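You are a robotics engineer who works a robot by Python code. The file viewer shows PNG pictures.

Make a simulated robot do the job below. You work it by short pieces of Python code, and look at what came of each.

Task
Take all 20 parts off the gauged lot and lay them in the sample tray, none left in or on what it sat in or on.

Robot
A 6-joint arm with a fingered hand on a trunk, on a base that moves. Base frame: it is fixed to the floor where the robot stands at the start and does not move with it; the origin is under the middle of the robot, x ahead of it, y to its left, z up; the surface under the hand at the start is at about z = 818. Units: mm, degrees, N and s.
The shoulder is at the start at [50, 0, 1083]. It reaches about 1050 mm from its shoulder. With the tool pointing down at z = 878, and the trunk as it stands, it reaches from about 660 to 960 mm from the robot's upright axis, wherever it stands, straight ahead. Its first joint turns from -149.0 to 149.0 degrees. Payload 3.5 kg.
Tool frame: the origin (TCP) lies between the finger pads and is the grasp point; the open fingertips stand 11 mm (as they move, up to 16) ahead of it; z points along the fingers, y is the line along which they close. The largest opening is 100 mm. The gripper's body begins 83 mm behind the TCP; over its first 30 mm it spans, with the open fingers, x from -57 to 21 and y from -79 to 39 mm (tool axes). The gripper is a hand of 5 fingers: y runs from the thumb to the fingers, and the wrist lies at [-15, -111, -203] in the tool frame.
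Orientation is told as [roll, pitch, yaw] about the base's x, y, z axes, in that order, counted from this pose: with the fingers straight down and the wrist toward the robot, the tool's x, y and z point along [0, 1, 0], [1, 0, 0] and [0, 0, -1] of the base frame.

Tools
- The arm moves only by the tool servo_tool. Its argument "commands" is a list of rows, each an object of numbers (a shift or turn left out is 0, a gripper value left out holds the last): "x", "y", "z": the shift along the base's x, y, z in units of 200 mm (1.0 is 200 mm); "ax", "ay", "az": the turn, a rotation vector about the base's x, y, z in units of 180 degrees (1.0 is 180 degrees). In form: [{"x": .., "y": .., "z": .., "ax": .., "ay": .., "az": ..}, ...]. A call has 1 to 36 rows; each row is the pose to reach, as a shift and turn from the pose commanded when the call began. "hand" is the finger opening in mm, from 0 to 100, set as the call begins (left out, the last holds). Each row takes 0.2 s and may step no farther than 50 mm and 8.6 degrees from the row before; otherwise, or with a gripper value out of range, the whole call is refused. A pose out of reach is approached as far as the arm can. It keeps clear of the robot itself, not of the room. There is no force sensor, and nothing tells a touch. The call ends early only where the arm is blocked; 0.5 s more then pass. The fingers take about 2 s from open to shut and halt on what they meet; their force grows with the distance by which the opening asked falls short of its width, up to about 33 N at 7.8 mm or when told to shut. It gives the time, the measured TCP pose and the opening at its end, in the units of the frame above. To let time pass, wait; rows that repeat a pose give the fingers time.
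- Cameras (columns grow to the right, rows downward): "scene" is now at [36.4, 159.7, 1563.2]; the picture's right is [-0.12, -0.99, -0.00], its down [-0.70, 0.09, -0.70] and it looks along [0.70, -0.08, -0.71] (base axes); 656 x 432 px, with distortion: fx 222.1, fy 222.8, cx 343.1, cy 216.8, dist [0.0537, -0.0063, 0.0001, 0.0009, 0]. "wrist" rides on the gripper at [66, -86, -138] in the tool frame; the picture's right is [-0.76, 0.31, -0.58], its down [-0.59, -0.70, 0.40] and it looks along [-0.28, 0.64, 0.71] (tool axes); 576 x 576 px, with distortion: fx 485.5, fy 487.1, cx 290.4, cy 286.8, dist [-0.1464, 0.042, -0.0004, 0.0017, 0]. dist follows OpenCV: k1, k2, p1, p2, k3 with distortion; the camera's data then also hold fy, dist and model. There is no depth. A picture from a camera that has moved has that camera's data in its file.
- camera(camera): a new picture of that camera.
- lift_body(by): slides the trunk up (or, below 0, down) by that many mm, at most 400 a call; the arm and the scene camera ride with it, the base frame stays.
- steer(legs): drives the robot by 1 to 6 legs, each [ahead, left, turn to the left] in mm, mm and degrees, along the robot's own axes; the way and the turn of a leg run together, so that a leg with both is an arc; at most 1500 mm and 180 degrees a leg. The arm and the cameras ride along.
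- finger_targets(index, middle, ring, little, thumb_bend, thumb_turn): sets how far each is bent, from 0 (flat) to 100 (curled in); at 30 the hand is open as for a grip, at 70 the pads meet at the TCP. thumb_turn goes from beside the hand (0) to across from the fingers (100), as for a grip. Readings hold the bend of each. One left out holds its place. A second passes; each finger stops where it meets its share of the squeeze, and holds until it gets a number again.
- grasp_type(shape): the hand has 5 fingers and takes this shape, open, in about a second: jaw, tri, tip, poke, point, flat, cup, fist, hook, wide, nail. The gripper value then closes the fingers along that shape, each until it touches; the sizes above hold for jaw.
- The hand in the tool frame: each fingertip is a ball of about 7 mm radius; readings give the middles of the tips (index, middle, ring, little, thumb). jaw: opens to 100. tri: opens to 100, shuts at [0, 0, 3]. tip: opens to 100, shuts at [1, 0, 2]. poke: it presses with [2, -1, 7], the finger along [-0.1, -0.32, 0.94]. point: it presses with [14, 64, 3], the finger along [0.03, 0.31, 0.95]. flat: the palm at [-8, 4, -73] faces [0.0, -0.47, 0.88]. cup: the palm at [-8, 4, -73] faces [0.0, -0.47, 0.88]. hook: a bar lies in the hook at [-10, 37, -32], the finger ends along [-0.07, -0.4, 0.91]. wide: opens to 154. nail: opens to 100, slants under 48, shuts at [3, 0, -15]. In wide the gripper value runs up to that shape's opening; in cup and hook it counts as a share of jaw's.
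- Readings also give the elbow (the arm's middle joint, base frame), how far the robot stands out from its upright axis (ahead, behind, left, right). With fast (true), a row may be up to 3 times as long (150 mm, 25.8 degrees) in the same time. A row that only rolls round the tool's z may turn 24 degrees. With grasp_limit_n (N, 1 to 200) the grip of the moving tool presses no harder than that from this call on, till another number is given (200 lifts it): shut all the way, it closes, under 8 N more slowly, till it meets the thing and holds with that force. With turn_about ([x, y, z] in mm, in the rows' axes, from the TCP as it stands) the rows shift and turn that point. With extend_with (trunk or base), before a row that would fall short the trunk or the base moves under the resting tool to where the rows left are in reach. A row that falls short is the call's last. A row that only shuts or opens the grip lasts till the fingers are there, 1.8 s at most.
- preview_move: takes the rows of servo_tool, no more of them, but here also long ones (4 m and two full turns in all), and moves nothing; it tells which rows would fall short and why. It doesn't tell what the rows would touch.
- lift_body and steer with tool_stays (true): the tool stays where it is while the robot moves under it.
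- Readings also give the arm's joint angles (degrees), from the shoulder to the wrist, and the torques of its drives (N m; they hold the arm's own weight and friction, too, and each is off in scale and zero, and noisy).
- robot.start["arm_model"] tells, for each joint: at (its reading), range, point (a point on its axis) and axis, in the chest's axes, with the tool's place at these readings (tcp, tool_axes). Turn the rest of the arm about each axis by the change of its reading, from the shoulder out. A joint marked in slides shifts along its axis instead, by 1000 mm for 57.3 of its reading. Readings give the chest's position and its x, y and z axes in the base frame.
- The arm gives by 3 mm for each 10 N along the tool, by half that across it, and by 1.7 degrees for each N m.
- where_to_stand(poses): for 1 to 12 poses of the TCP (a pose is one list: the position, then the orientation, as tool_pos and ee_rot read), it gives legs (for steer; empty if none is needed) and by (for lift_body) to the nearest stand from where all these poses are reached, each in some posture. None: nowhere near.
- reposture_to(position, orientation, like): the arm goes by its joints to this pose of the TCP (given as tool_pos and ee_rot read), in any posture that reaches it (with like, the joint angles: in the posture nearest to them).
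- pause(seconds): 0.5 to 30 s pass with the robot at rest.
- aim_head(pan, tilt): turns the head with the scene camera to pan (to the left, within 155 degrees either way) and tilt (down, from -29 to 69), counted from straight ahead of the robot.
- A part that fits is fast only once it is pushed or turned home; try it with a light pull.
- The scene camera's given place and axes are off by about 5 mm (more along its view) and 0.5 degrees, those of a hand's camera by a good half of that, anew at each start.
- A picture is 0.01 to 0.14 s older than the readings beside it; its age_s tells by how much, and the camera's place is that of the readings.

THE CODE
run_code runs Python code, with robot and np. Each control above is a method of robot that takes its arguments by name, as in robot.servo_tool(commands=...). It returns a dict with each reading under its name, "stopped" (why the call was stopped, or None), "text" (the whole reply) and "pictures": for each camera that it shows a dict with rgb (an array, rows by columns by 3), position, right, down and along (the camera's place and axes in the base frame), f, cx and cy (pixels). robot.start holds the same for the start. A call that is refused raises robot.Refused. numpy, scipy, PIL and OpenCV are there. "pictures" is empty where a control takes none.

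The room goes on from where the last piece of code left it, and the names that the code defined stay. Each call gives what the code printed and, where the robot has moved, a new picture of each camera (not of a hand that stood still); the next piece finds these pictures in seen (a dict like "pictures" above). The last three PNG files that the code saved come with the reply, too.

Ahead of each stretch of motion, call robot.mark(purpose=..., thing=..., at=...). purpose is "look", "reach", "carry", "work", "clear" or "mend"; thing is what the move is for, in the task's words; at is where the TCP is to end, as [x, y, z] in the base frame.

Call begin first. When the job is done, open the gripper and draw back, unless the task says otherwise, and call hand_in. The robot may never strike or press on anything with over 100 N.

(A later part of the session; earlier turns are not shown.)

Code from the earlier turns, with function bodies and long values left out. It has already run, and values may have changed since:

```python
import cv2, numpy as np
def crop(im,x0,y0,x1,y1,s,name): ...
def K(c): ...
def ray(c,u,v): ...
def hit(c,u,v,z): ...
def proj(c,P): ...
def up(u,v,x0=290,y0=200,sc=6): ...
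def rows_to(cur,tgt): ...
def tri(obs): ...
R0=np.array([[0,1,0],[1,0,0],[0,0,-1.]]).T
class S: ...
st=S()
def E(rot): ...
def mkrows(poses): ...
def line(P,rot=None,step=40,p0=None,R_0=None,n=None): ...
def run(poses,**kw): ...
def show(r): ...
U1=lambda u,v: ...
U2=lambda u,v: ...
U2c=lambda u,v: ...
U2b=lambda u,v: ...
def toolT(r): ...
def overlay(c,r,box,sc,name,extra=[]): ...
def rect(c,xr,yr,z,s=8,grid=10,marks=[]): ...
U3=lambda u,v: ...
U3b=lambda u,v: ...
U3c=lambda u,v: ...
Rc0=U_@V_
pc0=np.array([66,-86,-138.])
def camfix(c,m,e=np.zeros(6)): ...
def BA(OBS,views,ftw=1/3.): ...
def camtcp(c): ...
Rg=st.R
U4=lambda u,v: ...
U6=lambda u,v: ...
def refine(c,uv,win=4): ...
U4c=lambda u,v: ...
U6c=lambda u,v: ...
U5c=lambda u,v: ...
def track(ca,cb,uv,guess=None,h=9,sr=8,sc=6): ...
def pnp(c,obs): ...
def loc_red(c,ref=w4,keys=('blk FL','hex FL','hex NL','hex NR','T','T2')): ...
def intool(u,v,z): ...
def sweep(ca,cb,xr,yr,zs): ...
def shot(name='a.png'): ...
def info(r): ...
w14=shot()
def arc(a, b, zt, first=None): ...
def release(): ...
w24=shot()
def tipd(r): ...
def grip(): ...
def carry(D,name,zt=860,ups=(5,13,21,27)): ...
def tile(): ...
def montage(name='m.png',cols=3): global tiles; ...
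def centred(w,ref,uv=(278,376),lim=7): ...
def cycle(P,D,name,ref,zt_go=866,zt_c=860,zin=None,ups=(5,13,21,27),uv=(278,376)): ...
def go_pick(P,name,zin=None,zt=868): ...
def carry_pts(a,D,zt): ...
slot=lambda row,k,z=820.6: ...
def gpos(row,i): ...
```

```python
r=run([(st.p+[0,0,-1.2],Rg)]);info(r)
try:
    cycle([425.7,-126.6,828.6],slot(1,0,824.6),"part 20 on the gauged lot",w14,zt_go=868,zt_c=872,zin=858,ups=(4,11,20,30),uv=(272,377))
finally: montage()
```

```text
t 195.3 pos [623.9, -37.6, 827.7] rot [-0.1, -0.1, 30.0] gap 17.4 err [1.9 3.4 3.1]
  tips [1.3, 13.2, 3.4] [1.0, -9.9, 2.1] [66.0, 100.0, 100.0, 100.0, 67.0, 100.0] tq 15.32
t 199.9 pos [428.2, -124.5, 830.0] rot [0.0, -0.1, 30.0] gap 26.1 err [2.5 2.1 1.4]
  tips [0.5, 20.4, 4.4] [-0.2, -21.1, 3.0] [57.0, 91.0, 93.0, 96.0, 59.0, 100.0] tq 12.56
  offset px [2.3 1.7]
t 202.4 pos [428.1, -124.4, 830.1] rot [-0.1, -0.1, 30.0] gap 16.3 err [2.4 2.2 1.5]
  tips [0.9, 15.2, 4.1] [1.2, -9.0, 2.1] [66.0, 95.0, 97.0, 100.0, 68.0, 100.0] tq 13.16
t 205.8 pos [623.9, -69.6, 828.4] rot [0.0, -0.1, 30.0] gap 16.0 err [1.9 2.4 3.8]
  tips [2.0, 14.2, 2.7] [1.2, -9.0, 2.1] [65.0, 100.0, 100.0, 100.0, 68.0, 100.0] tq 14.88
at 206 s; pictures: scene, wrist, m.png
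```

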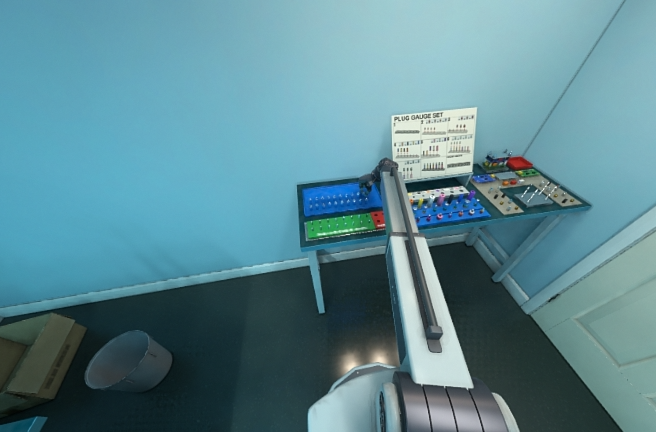

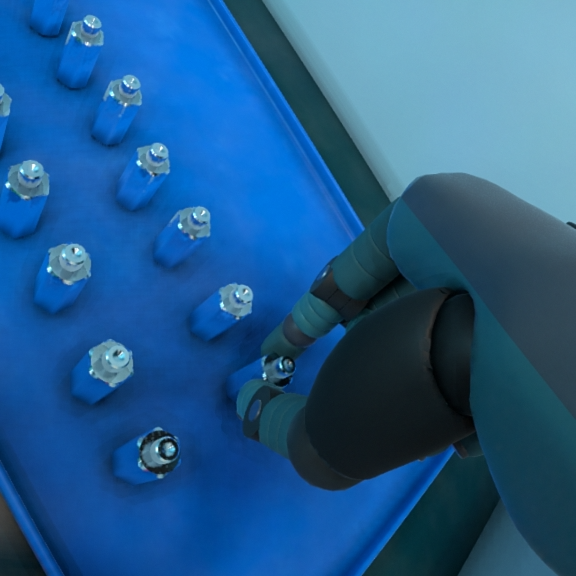

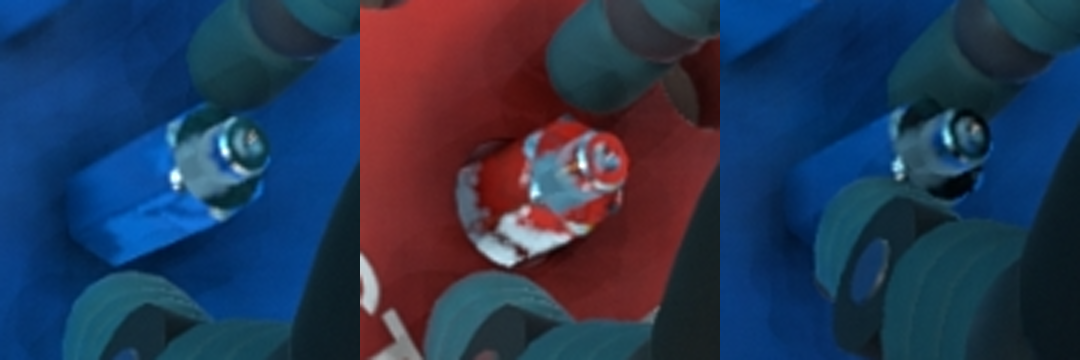

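```python
F=np.array([440,-110,1020.])
Rm=Rg.as_matrix()@R0;cF=dict(w24);cF.update(position=F+Rm@pc0,right=Rm@Rc0[0],down=Rm@Rc0[1],along=Rm@Rc0[2])
print(proj(cF,[[574,210,830],[624,210,830],[574,-70,830],[624,-70,830],[427,213,820],[427,-125,820]]).round())
a=st.p.copy()
pts=[a+[0,0,12],a+[0,0,32],a+[-6,-1,62]];pts+= [q for q,_ in line(F,p0=pts[-1],step=40)]
pv=robot.preview_move(commands=mkrows([(q,Rg) for q in pts]))['text'];print(pv)
assert pv.startswith('every')
r=release();info(r);assert tipd(r)>33
robot.mark(purpose="clear",thing="sample tray",at=[float(v) for v in F])
r=run([(q,Rg) for q in pts[:3]]);r=run([(q,Rg) for q in pts[3:]],hand=80);info(r)
wf=robot.camera(camera='wrist')['pictures']['wrist'];sf=robot.camera(camera='scene')['pictures']['scene']
crop(wf['rgb'],0,0,400,576,2,'a.png');crop(sf['rgb'],290,165,510,260,6,'b.png')
```

```text
[[ 89.  62.]
 [134.  61.]
 [234. 326.]
 [274. 306.]
 [-89.  75.]
 [109. 486.]]
every row is in reach
fingertips at the last pose, as now bent (base frame): [[453.0, -100.0, 1019.0], [432.0, -123.0, 1071.0], [437.0, -138.0, 1077.0], [444.0, -145.0, 1085.0], [434.0, -112.0, 1020.0]]
t 207.7 pos [625.7, -72.1, 828.1] rot [-0.1, -0.1, 30.0] gap 25.8 err [ 3.7 -0.1  2.7]
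  tips [1.7, 19.3, 4.1] [-0.4, -20.7, 3.0] [57.0, 92.0, 94.0, 96.0, 59.0, 100.0] tq 15.97
t 210.5 pos [441.5, -107.2, 1023.7] rot [-0.1, -0.2, 30.0] gap 80.0 err [1.5 2.8 3.7]
  tips [-0.2, 46.5, 1.8] [0.0, -48.1, 1.9] [38.0, 91.0, 93.0, 96.0, 38.0, 99.0] tq 12.95
at 211 s; pictures: scene, wrist, a.png, b.png
```

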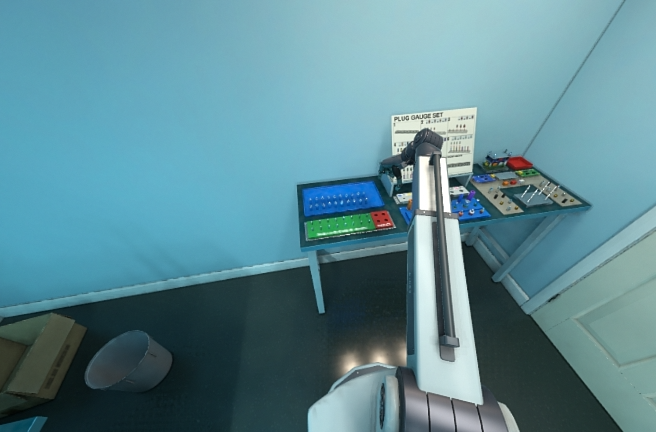

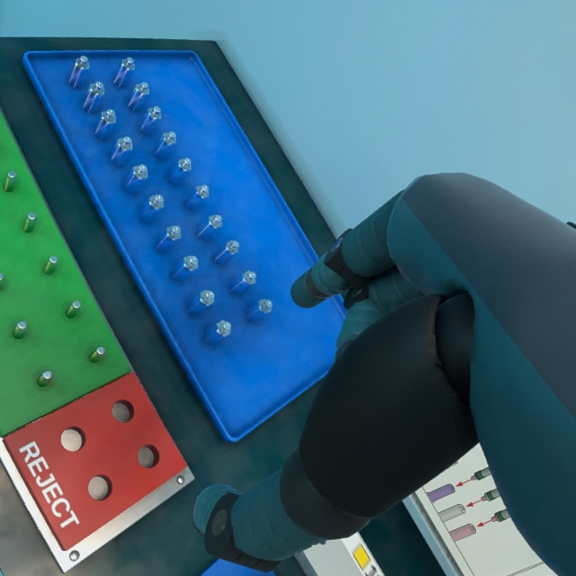

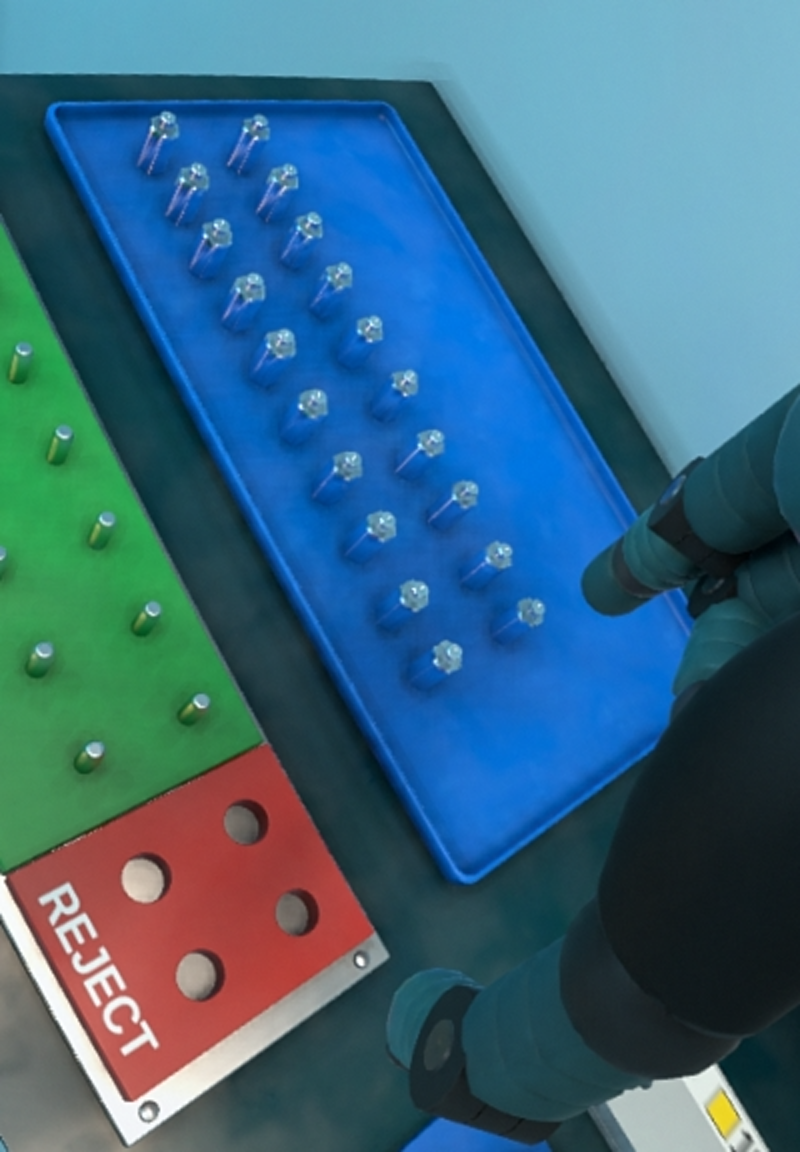

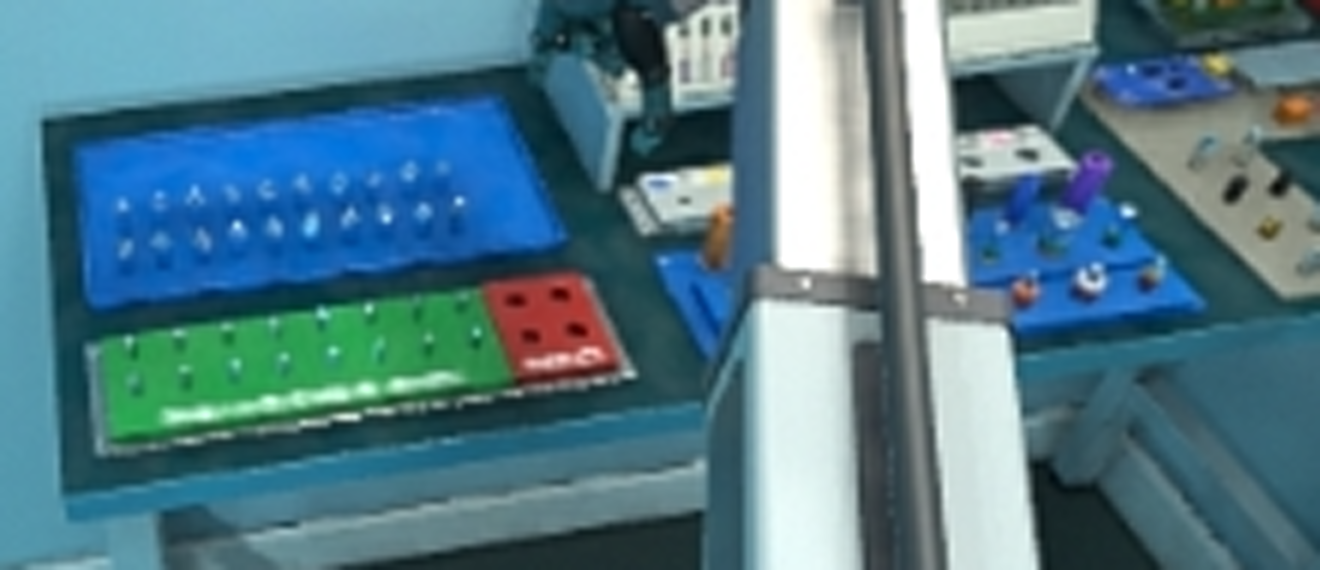

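Request:
hand_in()

```text
Handed in.
```

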